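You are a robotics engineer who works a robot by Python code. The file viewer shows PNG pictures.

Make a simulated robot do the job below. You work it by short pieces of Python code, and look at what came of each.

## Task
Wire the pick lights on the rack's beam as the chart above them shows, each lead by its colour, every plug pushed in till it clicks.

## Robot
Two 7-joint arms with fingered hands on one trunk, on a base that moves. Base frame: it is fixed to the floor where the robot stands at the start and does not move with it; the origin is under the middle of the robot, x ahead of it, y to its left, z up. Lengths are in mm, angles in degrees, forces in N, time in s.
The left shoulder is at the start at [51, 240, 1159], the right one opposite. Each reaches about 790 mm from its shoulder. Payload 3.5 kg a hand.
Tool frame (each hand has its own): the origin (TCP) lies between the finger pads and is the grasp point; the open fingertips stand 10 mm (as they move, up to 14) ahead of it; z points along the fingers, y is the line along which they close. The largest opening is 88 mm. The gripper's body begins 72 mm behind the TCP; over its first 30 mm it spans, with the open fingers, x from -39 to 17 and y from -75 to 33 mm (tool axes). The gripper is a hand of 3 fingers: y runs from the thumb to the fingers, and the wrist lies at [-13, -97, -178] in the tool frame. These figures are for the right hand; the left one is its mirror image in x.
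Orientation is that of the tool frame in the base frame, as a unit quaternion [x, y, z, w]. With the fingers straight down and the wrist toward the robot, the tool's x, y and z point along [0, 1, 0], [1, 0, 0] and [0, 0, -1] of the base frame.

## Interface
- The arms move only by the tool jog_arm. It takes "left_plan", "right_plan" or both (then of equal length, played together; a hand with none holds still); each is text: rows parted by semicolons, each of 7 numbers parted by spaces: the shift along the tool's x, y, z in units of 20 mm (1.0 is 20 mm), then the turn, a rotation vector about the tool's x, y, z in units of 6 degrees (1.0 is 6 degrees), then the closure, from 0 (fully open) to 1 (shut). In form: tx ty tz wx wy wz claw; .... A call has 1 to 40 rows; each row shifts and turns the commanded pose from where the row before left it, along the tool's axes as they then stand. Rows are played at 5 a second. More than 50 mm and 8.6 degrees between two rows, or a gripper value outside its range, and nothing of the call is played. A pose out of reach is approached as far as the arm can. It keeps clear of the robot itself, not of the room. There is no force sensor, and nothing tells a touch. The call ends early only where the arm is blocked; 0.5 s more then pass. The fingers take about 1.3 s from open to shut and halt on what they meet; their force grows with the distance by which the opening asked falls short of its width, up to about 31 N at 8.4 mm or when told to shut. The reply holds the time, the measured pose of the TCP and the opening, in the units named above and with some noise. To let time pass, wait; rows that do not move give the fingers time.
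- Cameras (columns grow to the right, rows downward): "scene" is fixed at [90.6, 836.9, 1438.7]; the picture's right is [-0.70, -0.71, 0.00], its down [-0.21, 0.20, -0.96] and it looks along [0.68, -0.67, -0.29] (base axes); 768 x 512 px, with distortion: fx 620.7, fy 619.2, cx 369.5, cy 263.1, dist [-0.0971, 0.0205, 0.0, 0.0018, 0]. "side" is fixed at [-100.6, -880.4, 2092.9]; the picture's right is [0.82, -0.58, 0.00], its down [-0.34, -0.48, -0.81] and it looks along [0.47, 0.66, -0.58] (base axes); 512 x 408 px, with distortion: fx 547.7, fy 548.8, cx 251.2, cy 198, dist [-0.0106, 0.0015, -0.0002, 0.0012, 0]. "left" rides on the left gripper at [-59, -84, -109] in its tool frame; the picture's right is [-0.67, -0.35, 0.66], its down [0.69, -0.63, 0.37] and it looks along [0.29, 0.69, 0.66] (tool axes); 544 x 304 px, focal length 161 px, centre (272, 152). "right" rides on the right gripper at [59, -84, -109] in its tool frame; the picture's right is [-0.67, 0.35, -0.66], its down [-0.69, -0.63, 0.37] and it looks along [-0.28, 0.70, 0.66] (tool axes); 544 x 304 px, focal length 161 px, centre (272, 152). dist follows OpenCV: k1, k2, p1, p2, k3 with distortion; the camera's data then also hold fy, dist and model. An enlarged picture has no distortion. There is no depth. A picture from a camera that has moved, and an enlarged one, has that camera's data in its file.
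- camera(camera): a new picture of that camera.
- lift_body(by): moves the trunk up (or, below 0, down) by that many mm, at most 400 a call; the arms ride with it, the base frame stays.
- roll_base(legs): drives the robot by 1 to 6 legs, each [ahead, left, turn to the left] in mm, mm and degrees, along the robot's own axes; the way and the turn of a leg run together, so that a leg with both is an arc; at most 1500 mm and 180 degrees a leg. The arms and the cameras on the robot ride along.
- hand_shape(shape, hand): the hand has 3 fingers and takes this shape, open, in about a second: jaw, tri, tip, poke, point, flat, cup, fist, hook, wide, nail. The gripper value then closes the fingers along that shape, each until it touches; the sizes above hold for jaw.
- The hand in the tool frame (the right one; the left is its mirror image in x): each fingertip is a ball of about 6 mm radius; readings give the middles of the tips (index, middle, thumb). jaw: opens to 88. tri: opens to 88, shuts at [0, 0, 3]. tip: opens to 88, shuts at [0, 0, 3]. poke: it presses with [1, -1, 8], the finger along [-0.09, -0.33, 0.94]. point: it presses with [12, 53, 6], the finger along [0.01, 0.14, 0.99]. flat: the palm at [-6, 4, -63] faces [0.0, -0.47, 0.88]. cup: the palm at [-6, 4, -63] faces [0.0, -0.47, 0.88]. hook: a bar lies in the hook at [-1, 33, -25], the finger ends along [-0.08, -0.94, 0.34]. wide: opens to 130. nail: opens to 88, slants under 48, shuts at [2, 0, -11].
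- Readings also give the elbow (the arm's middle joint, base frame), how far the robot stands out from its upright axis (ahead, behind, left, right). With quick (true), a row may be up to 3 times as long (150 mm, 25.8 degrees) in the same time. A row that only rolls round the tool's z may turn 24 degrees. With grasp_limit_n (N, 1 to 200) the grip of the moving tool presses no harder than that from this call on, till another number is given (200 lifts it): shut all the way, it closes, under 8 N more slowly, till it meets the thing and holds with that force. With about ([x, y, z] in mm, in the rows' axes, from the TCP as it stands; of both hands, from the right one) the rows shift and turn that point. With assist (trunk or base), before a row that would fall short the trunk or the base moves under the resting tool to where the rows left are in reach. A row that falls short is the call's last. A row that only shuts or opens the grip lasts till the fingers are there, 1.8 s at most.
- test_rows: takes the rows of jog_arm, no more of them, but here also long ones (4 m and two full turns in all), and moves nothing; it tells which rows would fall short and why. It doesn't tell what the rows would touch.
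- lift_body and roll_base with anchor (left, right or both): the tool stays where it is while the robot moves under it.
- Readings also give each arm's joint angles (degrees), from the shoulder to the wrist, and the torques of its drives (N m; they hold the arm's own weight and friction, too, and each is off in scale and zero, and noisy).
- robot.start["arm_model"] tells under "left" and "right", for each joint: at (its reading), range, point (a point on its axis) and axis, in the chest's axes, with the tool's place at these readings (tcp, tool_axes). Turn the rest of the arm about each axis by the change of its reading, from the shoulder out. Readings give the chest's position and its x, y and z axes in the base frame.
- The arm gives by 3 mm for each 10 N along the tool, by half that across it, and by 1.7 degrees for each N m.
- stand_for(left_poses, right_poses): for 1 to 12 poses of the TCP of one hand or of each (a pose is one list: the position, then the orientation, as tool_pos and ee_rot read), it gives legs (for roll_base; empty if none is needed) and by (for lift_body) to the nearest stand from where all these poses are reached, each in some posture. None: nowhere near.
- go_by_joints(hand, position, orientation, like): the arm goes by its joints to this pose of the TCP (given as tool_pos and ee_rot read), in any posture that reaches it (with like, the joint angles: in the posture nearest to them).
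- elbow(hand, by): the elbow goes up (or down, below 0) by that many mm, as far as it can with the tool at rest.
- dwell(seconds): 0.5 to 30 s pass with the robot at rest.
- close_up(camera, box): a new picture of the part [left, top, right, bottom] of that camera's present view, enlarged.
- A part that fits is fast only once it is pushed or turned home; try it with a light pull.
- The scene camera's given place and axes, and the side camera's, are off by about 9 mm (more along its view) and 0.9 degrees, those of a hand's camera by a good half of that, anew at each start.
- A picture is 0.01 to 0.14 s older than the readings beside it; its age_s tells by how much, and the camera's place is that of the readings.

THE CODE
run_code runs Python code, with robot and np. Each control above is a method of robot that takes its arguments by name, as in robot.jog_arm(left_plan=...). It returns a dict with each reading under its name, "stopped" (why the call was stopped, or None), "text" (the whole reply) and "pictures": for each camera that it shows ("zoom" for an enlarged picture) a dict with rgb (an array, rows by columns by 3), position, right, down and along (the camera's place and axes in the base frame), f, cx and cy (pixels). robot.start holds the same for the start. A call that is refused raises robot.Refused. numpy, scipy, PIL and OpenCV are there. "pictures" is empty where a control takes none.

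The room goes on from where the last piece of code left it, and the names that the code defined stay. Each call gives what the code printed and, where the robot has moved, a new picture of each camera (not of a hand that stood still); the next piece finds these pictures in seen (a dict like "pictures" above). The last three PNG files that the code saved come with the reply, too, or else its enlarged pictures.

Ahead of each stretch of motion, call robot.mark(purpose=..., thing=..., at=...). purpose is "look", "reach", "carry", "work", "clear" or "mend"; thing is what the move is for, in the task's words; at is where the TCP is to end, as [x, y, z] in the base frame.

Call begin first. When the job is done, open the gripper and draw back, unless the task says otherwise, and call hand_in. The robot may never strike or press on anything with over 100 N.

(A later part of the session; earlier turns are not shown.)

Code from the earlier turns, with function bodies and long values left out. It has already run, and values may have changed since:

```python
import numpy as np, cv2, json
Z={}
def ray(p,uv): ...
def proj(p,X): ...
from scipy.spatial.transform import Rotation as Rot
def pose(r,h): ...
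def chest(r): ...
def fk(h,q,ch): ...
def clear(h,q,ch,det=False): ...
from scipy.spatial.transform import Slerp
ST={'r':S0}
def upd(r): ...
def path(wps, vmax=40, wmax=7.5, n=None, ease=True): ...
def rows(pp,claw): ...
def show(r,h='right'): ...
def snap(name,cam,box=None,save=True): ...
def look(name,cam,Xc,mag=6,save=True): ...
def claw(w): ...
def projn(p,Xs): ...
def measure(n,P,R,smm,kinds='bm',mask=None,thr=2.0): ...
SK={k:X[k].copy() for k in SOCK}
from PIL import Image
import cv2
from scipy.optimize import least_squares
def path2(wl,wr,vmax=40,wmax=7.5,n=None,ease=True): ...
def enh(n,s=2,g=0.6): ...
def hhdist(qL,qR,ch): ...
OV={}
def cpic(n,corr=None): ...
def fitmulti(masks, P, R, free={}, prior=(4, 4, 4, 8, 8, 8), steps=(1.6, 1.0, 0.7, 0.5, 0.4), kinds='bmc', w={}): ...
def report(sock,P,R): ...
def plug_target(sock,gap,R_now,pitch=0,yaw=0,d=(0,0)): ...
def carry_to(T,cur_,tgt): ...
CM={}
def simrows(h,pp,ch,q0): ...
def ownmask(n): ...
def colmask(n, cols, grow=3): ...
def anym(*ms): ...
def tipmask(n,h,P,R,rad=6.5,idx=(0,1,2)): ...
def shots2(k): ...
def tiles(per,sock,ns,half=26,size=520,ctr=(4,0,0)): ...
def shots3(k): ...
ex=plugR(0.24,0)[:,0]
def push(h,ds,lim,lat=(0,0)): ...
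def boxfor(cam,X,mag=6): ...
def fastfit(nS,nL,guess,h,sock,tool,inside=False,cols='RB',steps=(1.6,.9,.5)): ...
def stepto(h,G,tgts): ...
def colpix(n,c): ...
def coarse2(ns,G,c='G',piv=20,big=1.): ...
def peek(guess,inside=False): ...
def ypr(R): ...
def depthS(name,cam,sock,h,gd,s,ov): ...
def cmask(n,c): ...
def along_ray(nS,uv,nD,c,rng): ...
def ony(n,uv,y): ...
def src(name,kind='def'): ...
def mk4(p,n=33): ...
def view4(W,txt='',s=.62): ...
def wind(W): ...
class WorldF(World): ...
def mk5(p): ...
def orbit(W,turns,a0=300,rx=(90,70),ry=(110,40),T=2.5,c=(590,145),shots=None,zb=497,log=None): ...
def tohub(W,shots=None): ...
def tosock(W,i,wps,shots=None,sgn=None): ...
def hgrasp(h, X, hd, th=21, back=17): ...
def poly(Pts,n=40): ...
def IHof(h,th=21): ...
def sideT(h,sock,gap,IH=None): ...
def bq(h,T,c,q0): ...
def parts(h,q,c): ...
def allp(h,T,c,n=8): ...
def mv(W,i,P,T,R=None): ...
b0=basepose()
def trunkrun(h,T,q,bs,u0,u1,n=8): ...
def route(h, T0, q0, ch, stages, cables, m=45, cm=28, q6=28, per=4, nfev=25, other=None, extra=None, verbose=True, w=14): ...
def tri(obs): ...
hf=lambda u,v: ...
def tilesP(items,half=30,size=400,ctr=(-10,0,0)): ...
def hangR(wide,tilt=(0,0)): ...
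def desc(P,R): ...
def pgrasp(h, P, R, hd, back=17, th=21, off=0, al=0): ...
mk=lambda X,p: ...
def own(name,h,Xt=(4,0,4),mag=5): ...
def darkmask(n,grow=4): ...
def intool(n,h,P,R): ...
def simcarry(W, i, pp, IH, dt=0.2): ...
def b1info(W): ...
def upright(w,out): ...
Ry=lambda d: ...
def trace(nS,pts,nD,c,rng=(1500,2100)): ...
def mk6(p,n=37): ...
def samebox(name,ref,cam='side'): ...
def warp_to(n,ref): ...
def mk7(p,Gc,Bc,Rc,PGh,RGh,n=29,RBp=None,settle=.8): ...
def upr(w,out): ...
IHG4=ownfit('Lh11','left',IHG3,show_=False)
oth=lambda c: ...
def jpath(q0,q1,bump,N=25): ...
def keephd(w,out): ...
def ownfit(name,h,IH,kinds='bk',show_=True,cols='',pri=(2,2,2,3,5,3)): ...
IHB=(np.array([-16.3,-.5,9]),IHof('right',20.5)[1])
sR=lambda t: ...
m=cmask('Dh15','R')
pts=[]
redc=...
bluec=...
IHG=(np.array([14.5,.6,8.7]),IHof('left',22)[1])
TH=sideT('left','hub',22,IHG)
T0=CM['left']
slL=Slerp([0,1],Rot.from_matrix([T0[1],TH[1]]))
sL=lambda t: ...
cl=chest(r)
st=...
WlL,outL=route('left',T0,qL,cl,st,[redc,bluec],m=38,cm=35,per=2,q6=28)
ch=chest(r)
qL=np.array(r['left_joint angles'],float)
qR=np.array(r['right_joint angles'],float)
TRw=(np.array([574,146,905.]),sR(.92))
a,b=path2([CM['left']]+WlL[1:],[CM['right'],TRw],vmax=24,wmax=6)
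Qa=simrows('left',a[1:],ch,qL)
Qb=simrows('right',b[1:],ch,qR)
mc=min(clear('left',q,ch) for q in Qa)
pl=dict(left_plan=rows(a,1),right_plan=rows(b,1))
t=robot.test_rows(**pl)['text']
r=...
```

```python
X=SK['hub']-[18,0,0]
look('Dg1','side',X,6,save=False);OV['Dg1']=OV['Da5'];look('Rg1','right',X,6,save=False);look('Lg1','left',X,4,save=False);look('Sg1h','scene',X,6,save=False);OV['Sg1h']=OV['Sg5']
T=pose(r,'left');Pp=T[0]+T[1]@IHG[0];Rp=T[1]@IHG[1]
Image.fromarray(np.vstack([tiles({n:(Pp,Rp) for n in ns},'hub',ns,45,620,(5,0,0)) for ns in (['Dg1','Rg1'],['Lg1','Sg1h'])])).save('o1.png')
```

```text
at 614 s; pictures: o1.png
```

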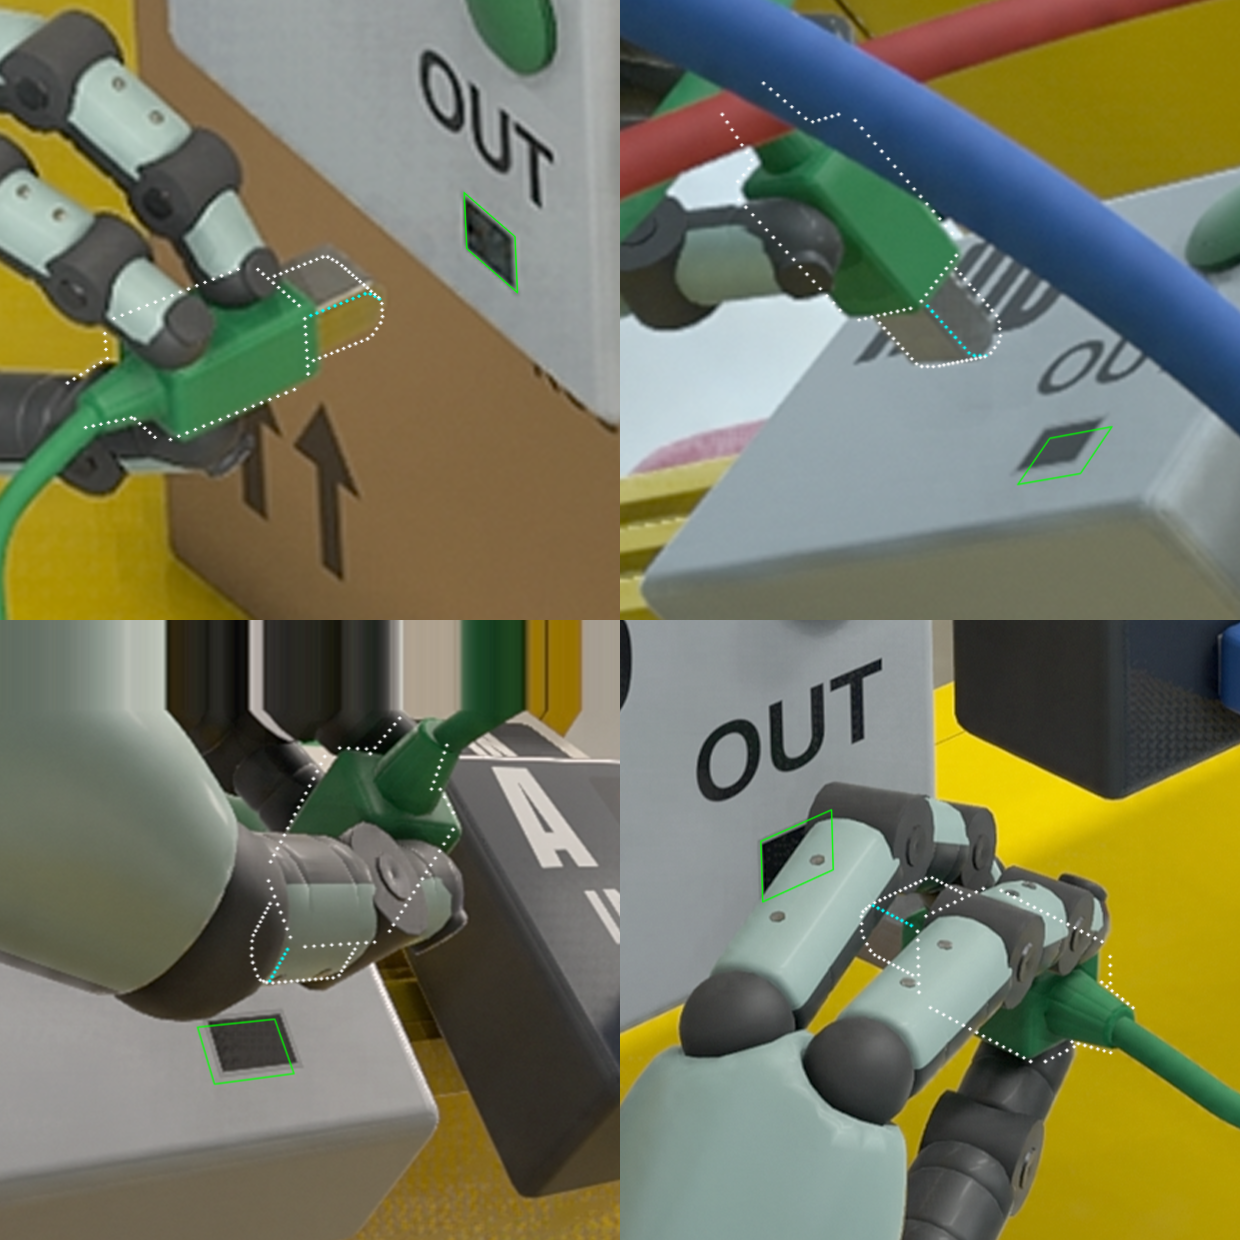

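```python
def holecent(n,sock,half=11):
    p=cpic(n);u=proj(p,SK[sock]);px=p['f']/((SK[sock]-p['position'])@p['along']);s=4
    g=cv2.resize(Z[n]['rgb'].astype(np.float32).mean(2),None,fx=s,fy=s,interpolation=cv2.INTER_CUBIC);c=(u+.5)*s-.5;R_=int(half*px*s)
    sub=cv2.getRectSubPix(g,(2*R_+1,2*R_+1),(float(c[0]),float(c[1])));lo,hi=np.percentile(sub,4),np.percentile(sub,60);m=(sub<lo+.55*(hi-lo)).astype(np.uint8)
    k,lab_,st_,ce=cv2.connectedComponentsWithStats(m);i=min([j for j in range(1,k) if st_[j,4]>10*(px*s)**2],key=lambda j:np.linalg.norm(ce[j]-R_))
    H=cv2.convexHull(np.argwhere(lab_==i)[:,::-1].astype(np.int32));M=cv2.moments(H);cc=np.array([M['m10'],M['m01']])/M['m00'];d=ray(p,u)[1]
    uv=u+(cc-R_)/s;o,dd=ray(p,uv);X=o+dd*((SK[sock]-o)@dd);return SK[sock]-X,M['m00']/(px*s)**2/abs(d[0])
def regshift(n,sock):
    for _ in range(2):
        sh,A_=holecent(n,sock);p=cpic(n);OV[n]=(p['position']+sh,np.stack([p['right'],p['down'],p['along']],1));print(n,sh.round(2),'area',round(A_),end=' | ')
    print()
X=SK['hub']-[18,0,0];r=upd(robot.camera(camera='side')) if 0 else r
look('Dg1','side',X,6,save=False);OV['Dg1']=OV['Da5'];look('Rg1','right',X,6,save=False);look('Lg1','left',X,4,save=False);OV.pop('Rg1',None);OV.pop('Lg1',None)
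for n in ('Dg1','Rg1','Lg1'):regshift(n,'hub')
msD=tipmask('Dg1','left',*T,7.5,(0,1));msR=anym(colmask('Rg1','RB'),tipmask('Rg1','left',*T,7.5,(2,)));msL=anym(darkmask('Lg1'),ownmask('Lg1'))
(P4,R4),per,info,x=fitmulti({'Dg1':msD,'Rg1':msR},Pp,Rp,prior=(4,4,4,5,5,5),steps=(2.5,1.6,1,.7,.5),kinds='bmck');print(info,end=' ');report('hub',P4,R4);o=(T[1].T@(P4-T[0]),T[1].T@R4);print(o[0].round(1),np.degrees(np.arctan2(o[1][2,0],o[1][0,0])))
(P5,R5),per,info,x=fitmulti({'Dg1':msD,'Rg1':msR,'Lg1':darkmask('Lg1')},P4,R4,prior=(4,4,4,5,5,5),steps=(1.6,1,.7,.5),kinds='bmck');print(info,end=' ');report('hub',P5,R5)
Image.fromarray(tiles({n:(P4,R4) for n in ('Dg1','Rg1','Lg1')},'hub',['Dg1','Rg1','Lg1'],38,560,(8,0,0))).save('o1.png')
```

```text
Dg1 [ 0.2  -0.1   0.02] area 127 | Dg1 [-0.01  0.02  0.01] area 127 | 
Rg1 [ 1.56 -0.25 -0.83] area 130 | Rg1 [ 0.    0.   -0.01] area 130 | 
Lg1 [ 1.92 -0.86 -3.83] area 292 | Lg1 [ 0.98 -0.45 -1.92] area 417 | 
{'Dg1': (103, 0.13), 'Rg1': (58, 0.09)} nose-socket [-20.18, 4.06, -0.17] yaw 7.3  nose-up 0.1  roll 96.5
[16.9  0.6  7.8] 15.031119417231782
{'Dg1': (102, 0.13), 'Rg1': (59, 0.1), 'Lg1': (8, 0.22)} nose-socket [-20.2, 4.12, -0.15] yaw 7.4  nose-up 0.2  roll 96.6
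at 619 s; pictures: o1.png
```

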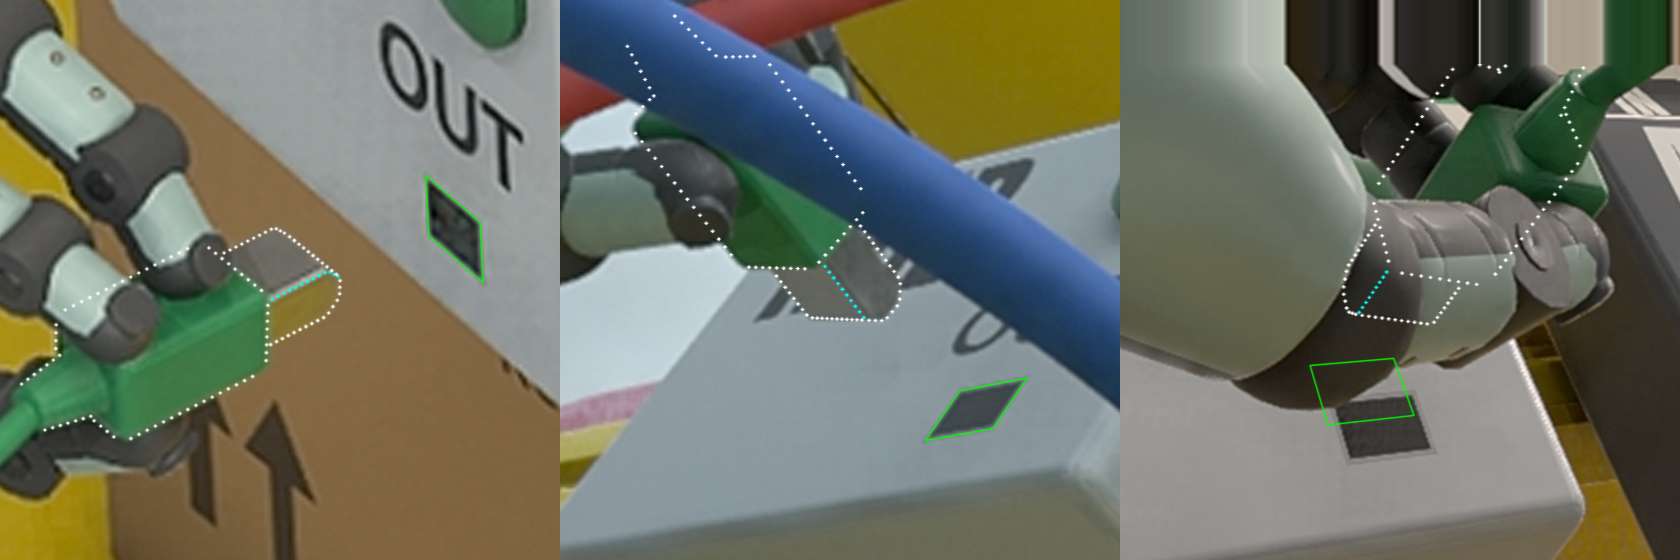

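```python
NK2=[0]
def peek2(h,sock,cams,guess,c,inside=False,rereg=True):
    # cams: list of (camera, box, reference picture for its pose, fingertips to hide)
    NK2[0]+=1;k=NK2[0];ns=[];ms={}
    for cam,box,ref,idx in cams:
        n='%s%s%d'%(sock,cam,k);snap(n,cam,box,save=False);OV[n]=OV[ref];ns.append(n)
    for n,(cam,box,ref,idx) in zip(ns,cams):ms[n]=anym(colmask(n,'RGB'.replace(c,'')),tipmask(n,h,*CM[h],7.3,idx))
    P0,R0=coarse2(ns[:1],guess,c) if rereg else guess;x=np.zeros(6);pics={n:cpic(n) for n in ns};pr=np.array([3,3,3,4,4,4.])
    g=lambda x:(P0+R0@x[:3],R0@Rot.from_rotvec(x[3:],degrees=True).as_matrix())
    for s in (2.,1.1,.55):
        Ms={n:measure(n,*g(x),s,'bmck',(lambda m:(lambda X,p:(inside and X[0]>SK[sock][0]-.8) or m(*proj(p,X))))(ms[n])) for n in ns};sc=max(.2,s/3)
        A={n:[np.array([m[i] for m in Ms[n]]) for i in range(4)] for n in ns if Ms[n]}
        def ee(x):
            P,R=g(x);return np.concatenate([((projn(pics[n],P+A[n][0]@R.T)[0]-A[n][1])*A[n][2]).sum(1)*A[n][3] for n in A])
        def res(x):
            e=ee(x)/sc;return np.concatenate([np.sign(e)*np.sqrt(np.log1p(e*e)),x/pr])
        x=least_squares(res,x,max_nfev=8,xtol=1e-3,ftol=1e-3).x
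    G=g(x);q_=([len(Ms[n]) for n in ns],round(float(np.median(np.abs(ee(x)))),2));print(k,q_,'theta %.1f'%np.degrees(np.arcsin(G[1][:,0]@CM[h][1][:,2])),end=' ');d=report(sock,*G)
    return G,d,q_,ns
def showp(G,sock,ns,half=34):Image.fromarray(tiles({n:G for n in ns},sock,ns,half,620,(4,0,0))).save('o1.png')
X=SK['hub']-[14,0,0];camsH=[('side',boxfor('side',X),'Dg1',(0,1)),('right',boxfor('right',X),'Rg1',(2,))]
robot.mark(purpose='carry',thing='green plug to HUB OUT',at=sideT('left','hub',4,IHG)[0].round().tolist())
G,d,q_,ns=peek2('left','hub',camsH,(P4,R4),'G',rereg=False)
if q_[1]<.25 and min(q_[0])>15:
    tg=plug_target('hub',7,G[1]);pp=path([CM['left'],carry_to(CM['left'],G,tg)],n=3);r=robot.jog_arm(left_plan=rows(pp,1));upd(r);CM['left']=pp[-1];print(r['time'],r['left_fingertips'])
    G,d,q_,ns=peek2('left','hub',camsH,tg,'G',rereg=False)
showp(G,'hub',ns)
```

```text
1 ([102, 69], 0.1) theta 14.3 nose-socket [-19.92, 4.57, -0.02] yaw 7.7  nose-up 0.6  roll 96.0
624.5 [[-5.5, 9.0, 4.7], [9.7, 11.5, 3.4], [-0.5, -11.0, 1.6]]
2 ([94, 83], 0.13) theta 14.5 nose-socket [-6.84, 0.72, 0.55] yaw -0.2  nose-up 0.8  roll 89.1
at 625 s; pictures: scene, left, side, o1.png
```

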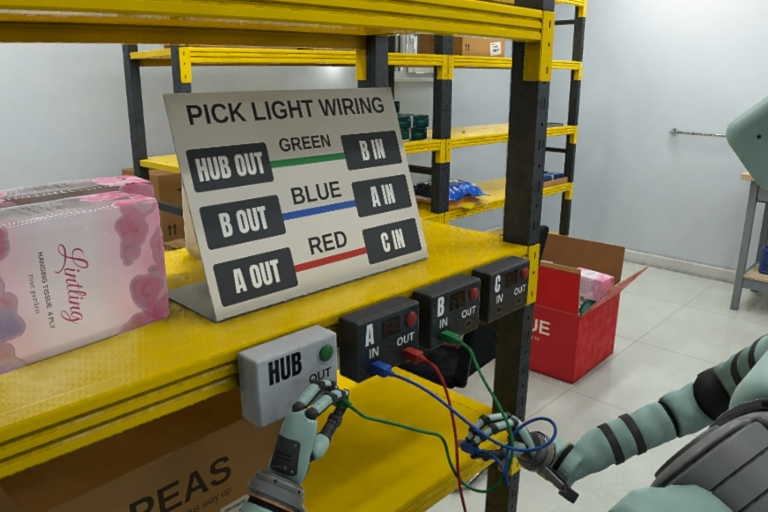

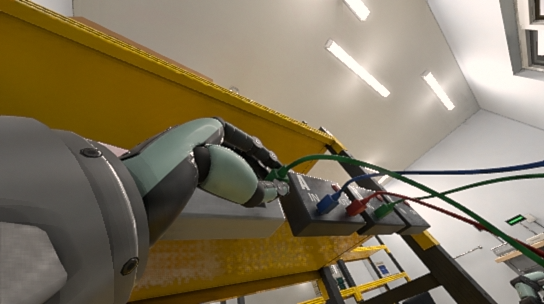

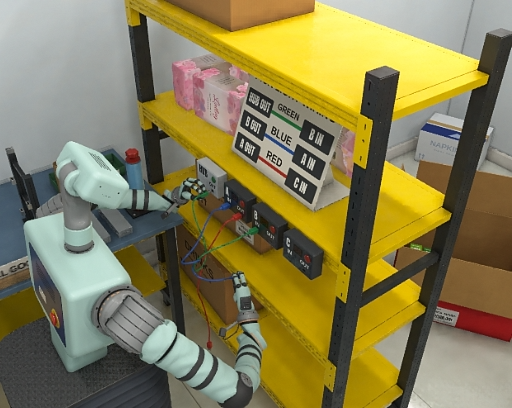

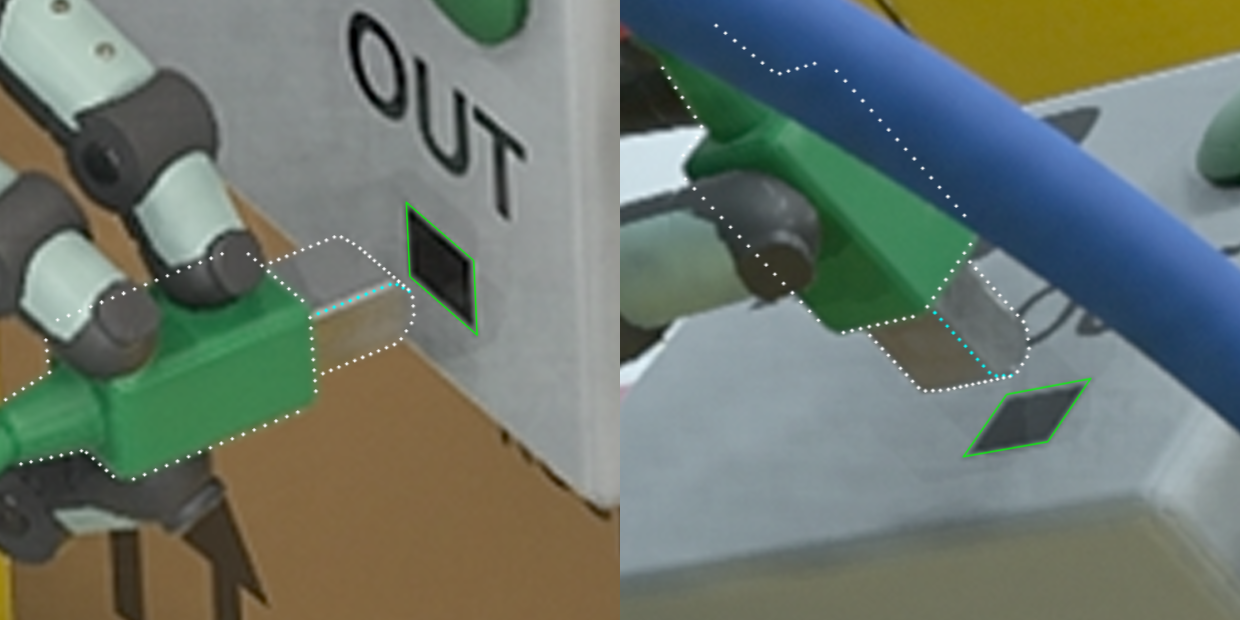

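```python
robot.mark(purpose='work',thing='green plug into HUB OUT',at=sideT('left','hub',-13.5,IHG)[0].round().tolist())
G,d,q_,ns=peek2('left','hub',camsH,G,'G',rereg=False)
tg=stepto('left',G,[plug_target('hub',1.5,G[1])]);G,d,q_,ns=peek2('left','hub',camsH,tg,'G',rereg=False)
if max(abs(d[1]),abs(d[2]))<1.0 and q_[1]<.25:
    tg=stepto('left',G,[plug_target('hub',-2,G[1]),plug_target('hub',-6,G[1])]);G,d,q_,ns=peek2('left','hub',camsH,tg,'G',inside=True,rereg=False)
showp(G,'hub',ns)
```

```text
3 ([94, 75], 0.1) theta 14.1 nose-socket [-6.44, 0.88, -0.09] yaw 0.3  nose-up 0.9  roll 87.6
   t 626.0 None [616.2, 387.3, 1067.2] [[-5.5, 9.0, 4.7], [9.7, 11.5, 3.4], [-0.5, -11.0, 1.6]]
4 ([99, 74], 0.12) theta 13.8 nose-socket [-1.74, 0.79, 0.63] yaw 0.2  nose-up -0.2  roll 89.5
   t 627.1 None [622.2, 386.3, 1066.5] [[-5.5, 9.0, 4.7], [9.7, 11.5, 3.4], [-0.9, -11.1, 2.4]]
5 ([65, 47], 0.13) theta 12.8 nose-socket [5.12, 0.59, 0.1] yaw 1.1  nose-up 0.1  roll 89.8
at 627 s; pictures: scene, left, side, o1.png
```

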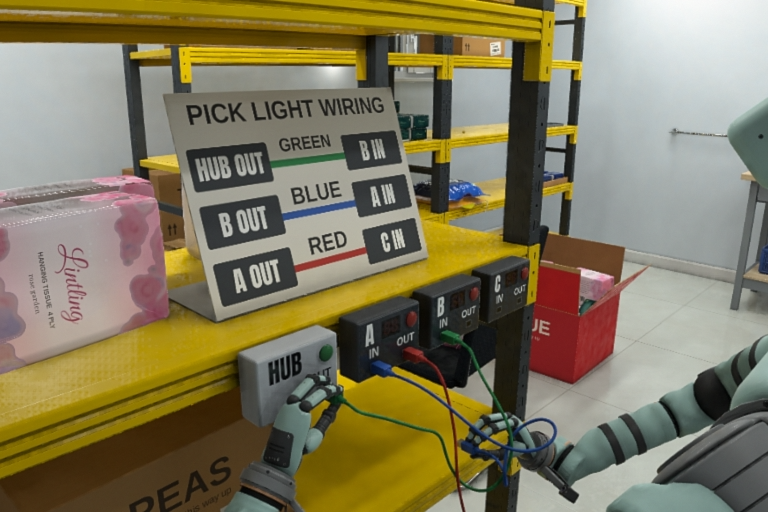

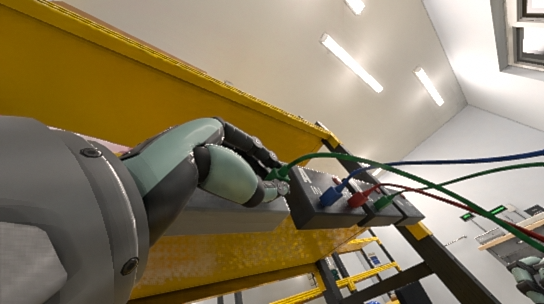

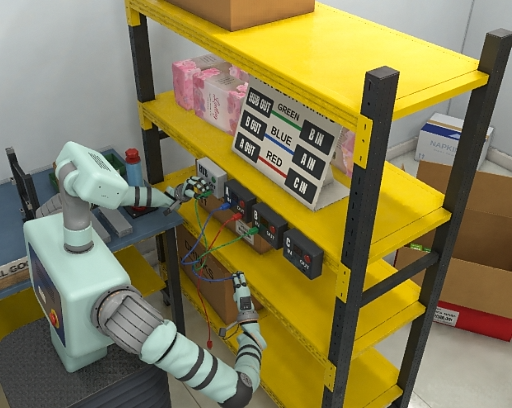

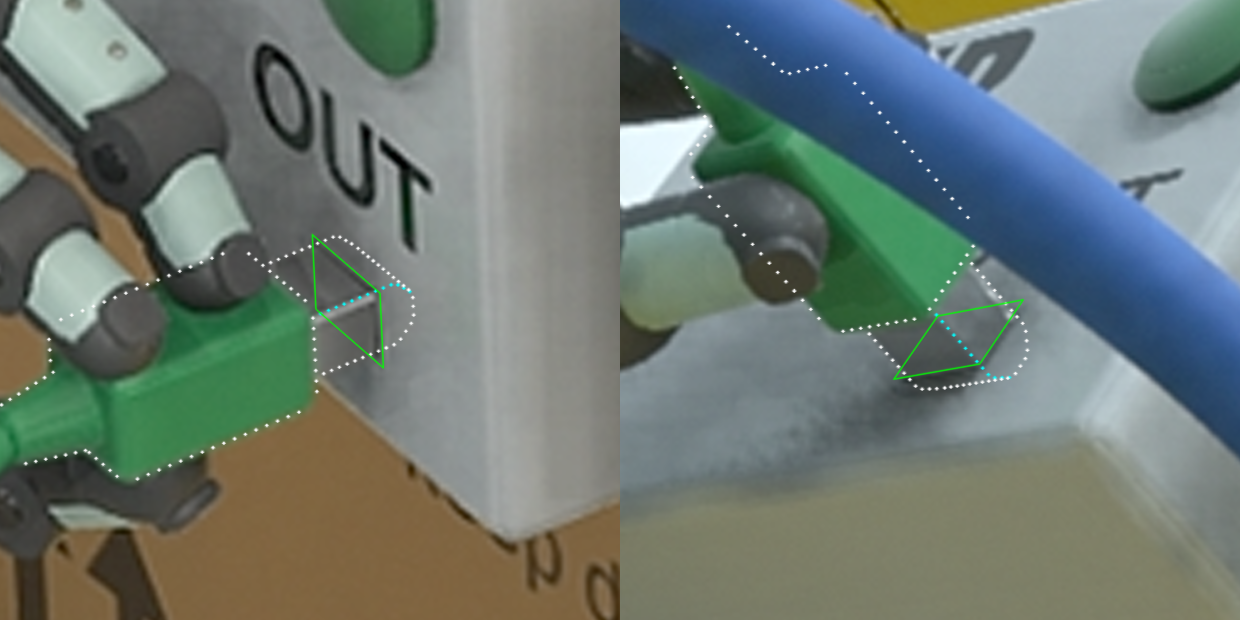

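```python
r=push('left',[2,4],14,(-.4,0));G,d,q_,ns=peek2('left','hub',camsH,plug_target('hub',-8.5,G[1]),'G',inside=True,rereg=False)
if d[0]>6.5:
    r=push('left',[1.5,4,6.5,8.5,10],26);G,d,q_,ns=peek2('left','hub',camsH,plug_target('hub',-13,G[1]),'G',inside=True,rereg=False)
showp(G,'hub',ns)
```

```text
t 628.2 None left cmd [ 627.2  384.2 1065.6] at [625.0, 387.2, 1065.8] 7.2 [[-5.5, 9.0, 4.7], [8.7, 10.4, 3.6], [-0.9, -11.1, 2.4]]
6 ([55, 40], 0.12) theta 11.8 nose-socket [8.12, 0.6, 0.18] yaw 2.1  nose-up 0.1  roll 89.8
t 629.8 None left cmd [ 637.2  384.2 1065.6] at [631.7, 385.2, 1067.6] 6.7 [[-4.7, 9.7, 3.6], [10.7, 9.3, 2.8], [-3.1, -10.4, 2.0]]
7 ([52, 31], 0.09) theta 10.1 nose-socket [10.07, 1.04, -0.1] yaw 3.6  nose-up -2.8  roll 90.6
at 630 s; pictures: scene, left, side, o1.png
```

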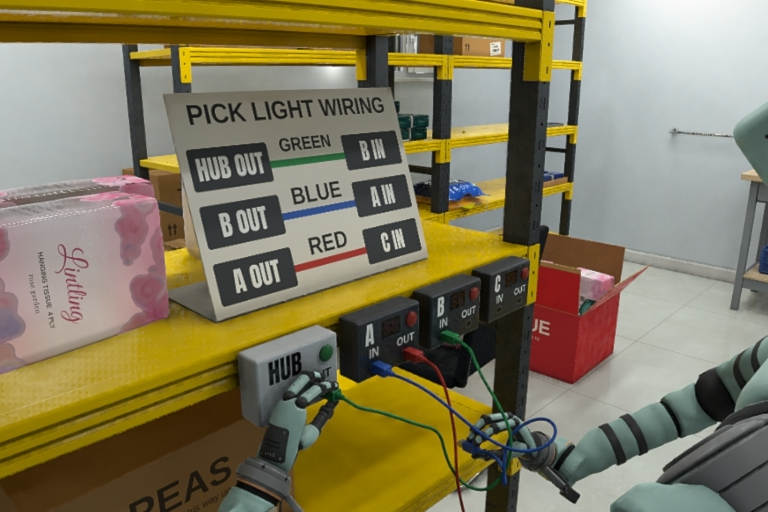

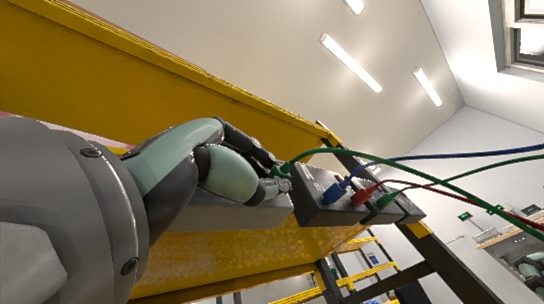

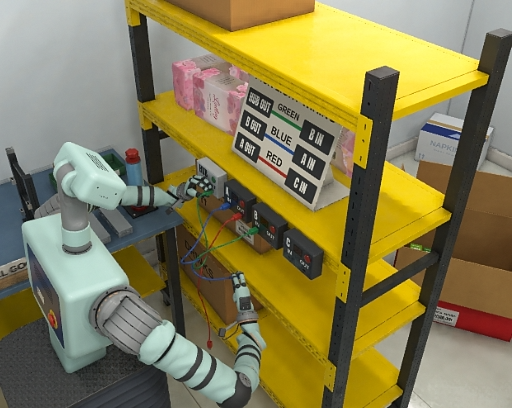

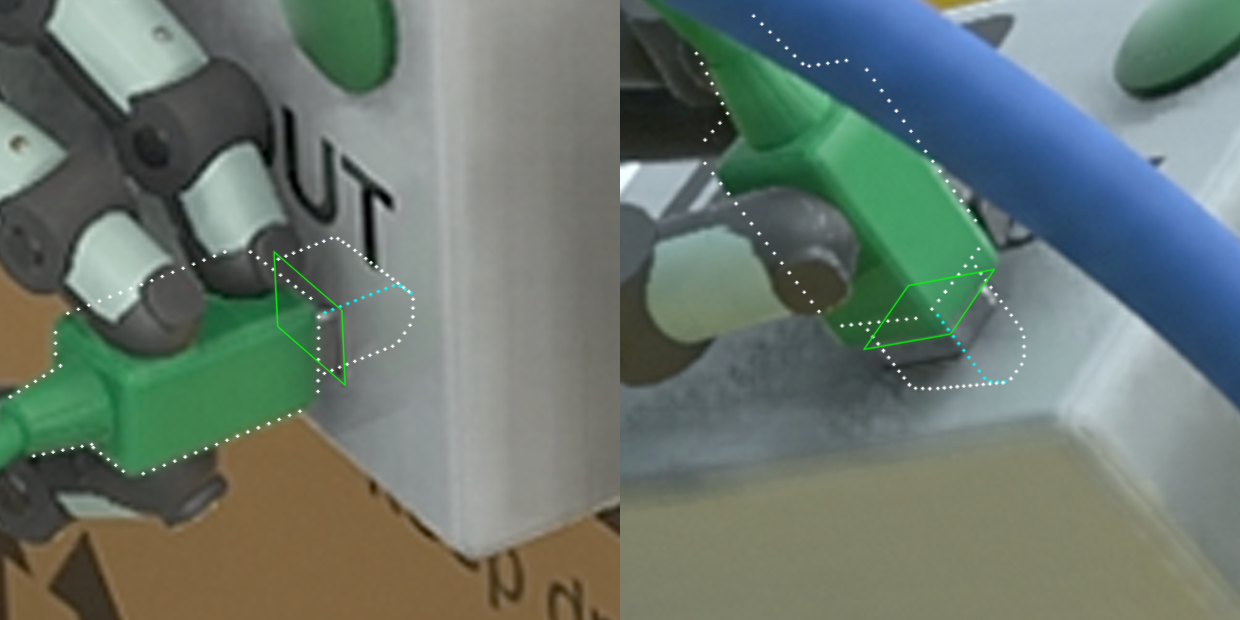

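```python
print(chest(r)[0],ch[0],r['right_tool_pos'],r['left_joint angles'],r.get('left_joint torques'),[k for k in r if 'torq' in k])
def relook(n,cam,X,shift=None,ref=None,mag=6):
    look(n,cam,X,mag,save=False);OV.pop(n,None)
    if ref:OV[n]=OV[ref]
    elif shift is not None:p=cpic(n);OV[n]=(p['position']+shift,np.stack([p['right'],p['down'],p['along']],1))
X=SK['hub']-[14,0,0];relook('Dg8','side',X,ref='Dg1');relook('Rg8','right',X,np.array([1.56,-.25,-.83]));relook('Sg8','scene',X,ref='Sg5');relook('Lg8','left',X,mag=4)
T=pose(r,'left');(P4,R4),per,info,x=fitmulti({'Dg8':anym(tipmask('Dg8','left',*T,7.5,(0,1)),darkmask('Dg8',1)),'Rg8':anym(colmask('Rg8','RB'),tipmask('Rg8','left',*T,7.5,(2,)))},*G,free={'Rg8':2.},prior=(4,1,1,5,5,5),steps=(2.5,1.6,1,.7,.5),kinds='bk');print(info,x[6:].round(1),end=' ');report('hub',P4,R4)
print('tips in plug',[(R4.T@(T[0]+T[1]@np.array(t)-P4)).round(1).tolist() for t in r['left_fingertips']],'to face',[round(SK['hub'][0]-(T[0]+T[1]@np.array(t))[0],1) for t in r['left_fingertips']])
Image.fromarray(np.vstack([tiles({n:per.get(n,(P4,R4)) for n in ns_},'hub',ns_,36,620,(-8,0,0)) for ns_ in (['Dg8','Rg8'],['Lg8','Sg8'])])).save('o1.png')
```

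```text
[ 112.5  169.6 1162.7] [ 116.7  168.9 1164.2] [571.9, 146.4, 906.8] [42.1, 57.0, -43.8, 75.5, 1.4, 85.7, 34.1] [10.87, 6.76, 5.74, -2.17, 1.66, -1.64, -0.27] ['left_joint torques', 'right_joint torques']
{'Dg8': (44, 0.01), 'Rg8': (39, 0.11)} [-1.9 -0.6 -0.4] nose-socket [9.84, 0.83, 0.16] yaw 3.0  nose-up -2.4  roll 93.6
tips in plug [[-18.5, 10.0, 1.1], [-3.5, 9.5, -2.5], [-16.8, -10.1, 1.4]] to face [np.float64(21.5), np.float64(6.8), np.float64(20.8)]
at 630 s; pictures: o1.png
```

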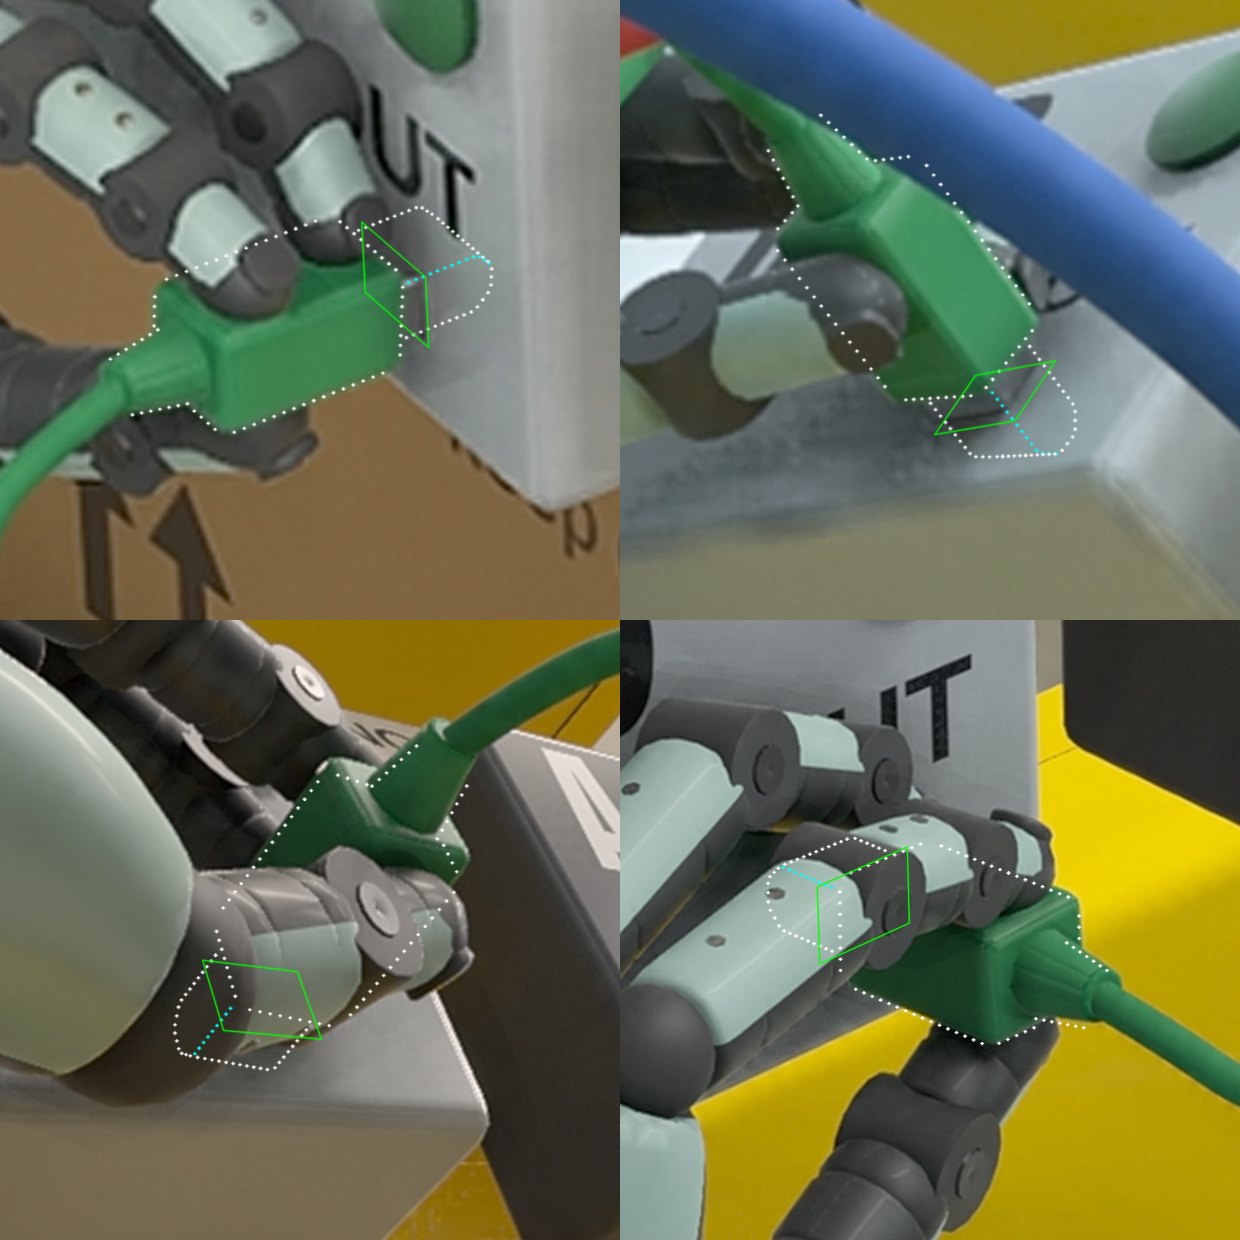

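```python
robot.mark(purpose='mend',thing='green plug in HUB OUT, grip farther back',at=[627,386,1066])
IHn=(IHof('left',20)[0]+IHof('left',20)[1][:,0]*1.0,IHof('left',20)[1]);Tn=sideT('left','hub',-9.6,IHn);Tn=(Tn[0]+[1,-2,0],Tn[1]);C0=CM['left'];C1=(C0[0]-ex*5.5,C0[1])
print(Tn[0].round(1),Rot.from_matrix(Tn[1]@C0[1].T).as_rotvec(degrees=True).round(1))
pp=[C0,(C0[0]-ex*3,C0[1]),C1,C1]+path([C1,Tn],n=3)[1:]
r=robot.jog_arm(left_plan=rows(pp,[1,1]+[claw(22)]*4));show(r,'left');CM['left']=pp[-1];print(r['left_fingertips'],chest(r)[0])
def meas(tag,G,h='left',sock='hub',shR=np.array([1.56,-.25,-.83])):
    X=SK[sock]-[14,0,0];a,b='D'+tag,'R'+tag;relook(a,'side',X,ref='Dg1');relook(b,'right',X,shR);T=pose(ST['r'],h)
    ins=lambda n,m:(lambda u,v:m(u,v))
    (P4,R4),per,info,x=fitmulti({a:anym(tipmask(a,h,*T,7.5,(0,1)),darkmask(a,1)),b:anym(colmask(b,'RB'),tipmask(b,h,*T,7.5,(2,)))},*G,free={b:1.},prior=(4,1,1,5,5,5),steps=(2.5,1.6,1,.7,.5),kinds='bk');print(info,x[6:].round(1),end=' ');d=report(sock,P4,R4)
    print('   tips in plug',[(R4.T@(T[0]+T[1]@np.array(t)-P4)).round(1).tolist() for t in ST['r'][h+'_fingertips']],'to face',[round(float(SK[sock][0]-(T[0]+T[1]@np.array(t))[0]),1) for t in ST['r'][h+'_fingertips']])
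    Image.fromarray(tiles(per,sock,[a,b],36,620,(-8,0,0))).save('o1.png');return (P4,R4),d
G,d=meas('g9',plug_target('hub',-9.5,G[1]))
```

```text
[ 627.8  384.4 1066.2] [ 3.2 -1.2  6.2]
t 632.7 stopped None | left [ 628.   386.8 1065.5] open 23.6 q [37.5, 60.6, -40.9, 83.7, 6.0, 76.5, 30.2] elbow [310.0, 643.0, 1036.8] clear (15, 19, 'lights')
[[-4.4, 17.1, 2.7], [9.0, 17.8, 3.8], [-0.6, -17.3, 2.2]] [ 116.6  169.5 1164.4]
{'Dg9': (44, 0.01), 'Rg9': (41, 0.09)} [ 1.  -0.8  0.7] nose-socket [9.37, 0.55, 0.44] yaw 3.7  nose-up 0.3  roll 88.7
   tips in plug [[-20.7, 16.2, -0.5], [-7.5, 16.8, -3.2], [-17.4, -18.2, -2.8]] to face [24.9, 11.9, 21.6]
at 633 s; pictures: scene, left, side, o1.png
```

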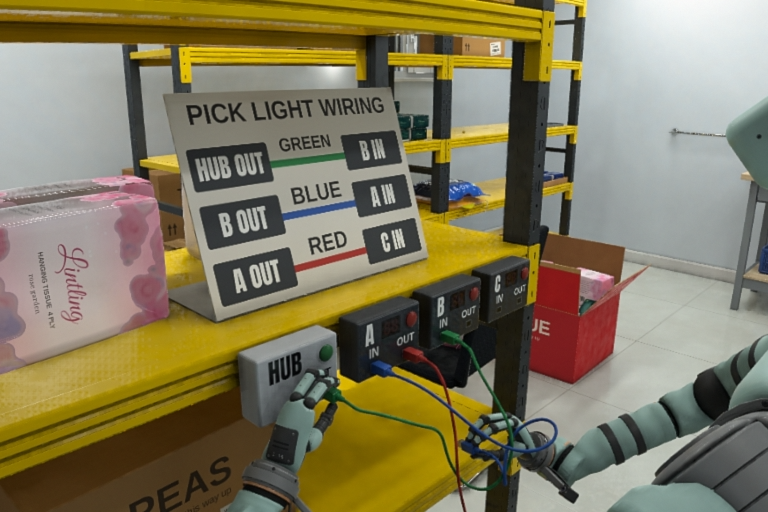

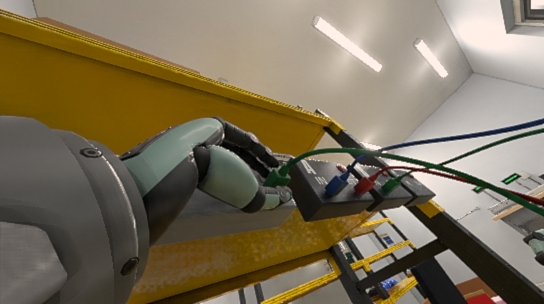

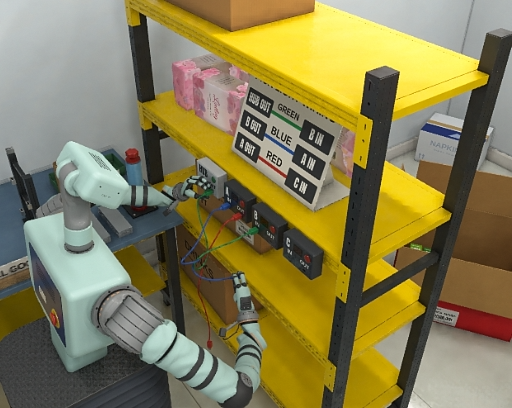

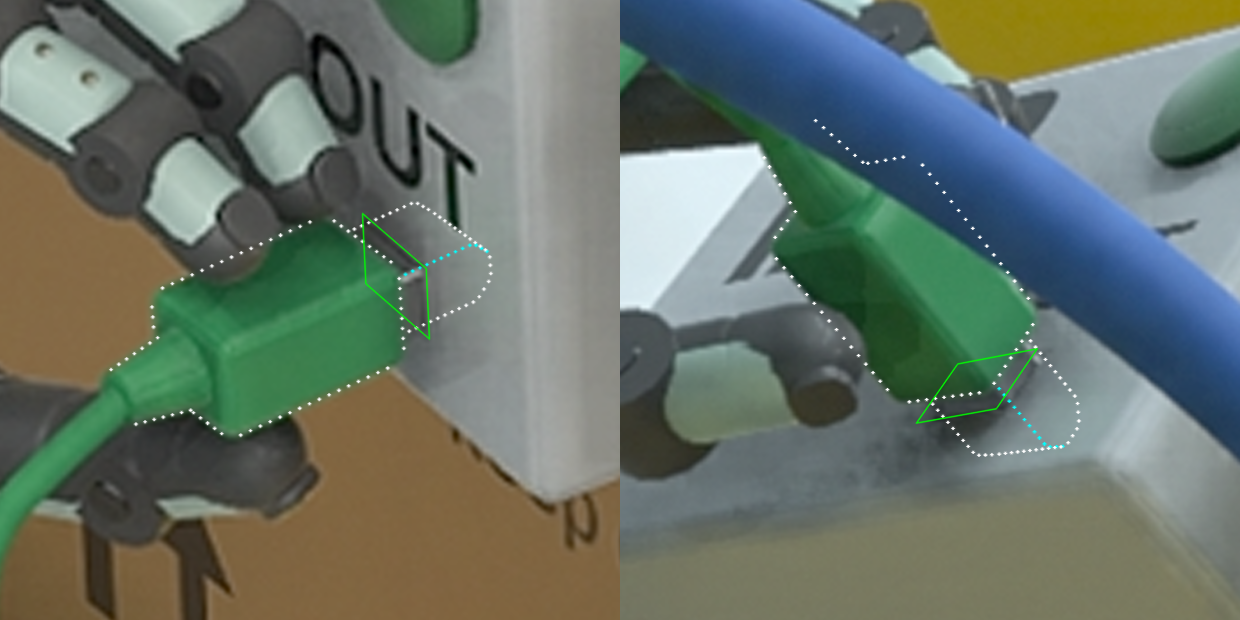

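```python
C0=CM['left'];C1=(C0[0]+np.array([-1.6,-1.2,.6]),C0[1]);r=robot.jog_arm(left_plan=rows([C0,C1,C1,C1],[claw(22),1,1]),grasp_limit_n=28);show(r,'left');CM['left']=C1;print(r['left_fingertips'])
G,d=meas('g10',G)
```

```text
t 634.4 stopped None | left [ 626.7  384.1 1065.9] open 5.9 q [37.3, 60.6, -40.8, 84.2, 6.2, 76.2, 30.0] elbow [308.7, 645.5, 1036.4] clear (16, 19, 'lights')
[[-5.7, 9.4, 2.3], [11.1, 10.1, 2.9], [-0.1, -10.7, 1.7]]
{'Dg10': (40, 0.04), 'Rg10': (31, 0.09)} [ 0.7 -1.   0. ] nose-socket [8.83, -0.01, 0.76] yaw 2.9  nose-up 0.4  roll 88.5
   tips in plug [[-23.0, 8.6, 2.0], [-6.8, 9.3, -2.4], [-18.0, -11.5, -0.8]] to face [27.6, 11.6, 22.5]
at 634 s; pictures: scene, left, side, o1.png
```

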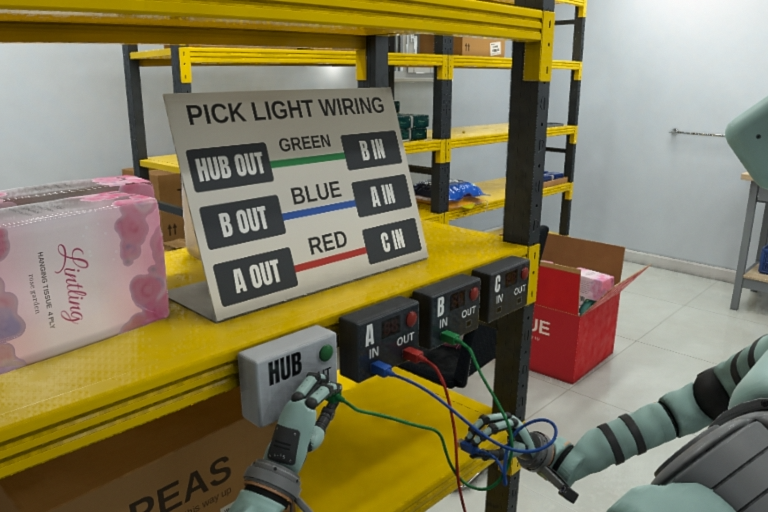

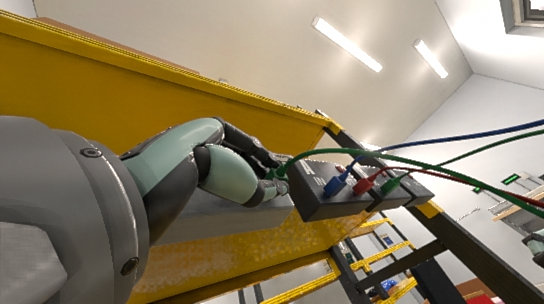

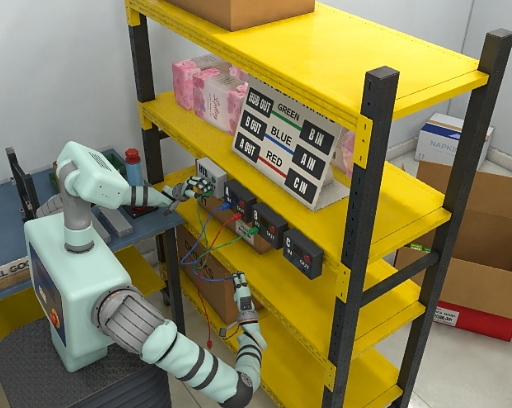

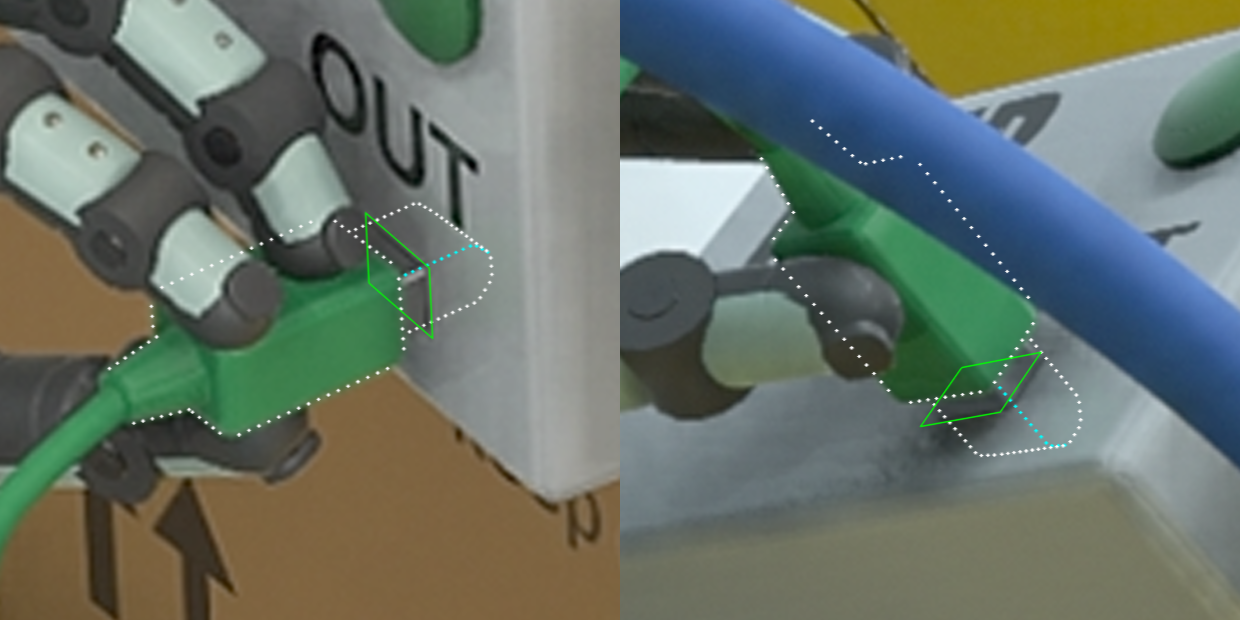

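```python
def force(h,tau,tau0,r_):
    p,R,pts,axs=fk(h,np.array(r_[h+'_joint angles']),chest(r_));J=np.cross(axs,p-pts)*1e-3;return np.linalg.lstsq(J,np.array(tau)-np.array(tau0),rcond=None)[0].round(1)
tau0=r['left_joint torques'];print(tau0,'last push',force('left',[10.87,6.76,5.74,-2.17,1.66,-1.64,-.27],tau0,r))
robot.mark(purpose='work',thing='green plug into HUB OUT',at=[632,386,1066])
r=push('left',[1.5,3.5,5.5],28,(2.2,-.6));print('F',force('left',r['left_joint torques'],tau0,r),chest(r)[0]);G,d=meas('g11',plug_target('hub',-11,G[1]))
```

```text
[8.36, 7.4, 5.16, 1.35, 0.45, 0.35, 0.11] last push [17.9 -3.8 -0. ]
t 635.2 None left cmd [ 631.7  385.4 1066.2] at [628.1, 385.8, 1067.7] 5.9 [[-5.7, 9.4, 2.3], [10.4, 8.2, 2.7], [-1.4, -11.6, 1.4]]
F [ 9.4 -0.9  0.1] [ 115.1  169.  1164. ]
{'Dg11': (41, 0.01), 'Rg11': (31, 0.1)} [ 0.1 -0.4 -0.5] nose-socket [9.37, 0.79, -0.08] yaw 1.4  nose-up -2.2  roll 89.6
   tips in plug [[-22.5, 9.6, 1.8], [-7.1, 9.1, -2.8], [-17.9, -11.2, -0.5]] to face [26.2, 10.9, 22.5]
at 635 s; pictures: scene, left, side, o1.png
```

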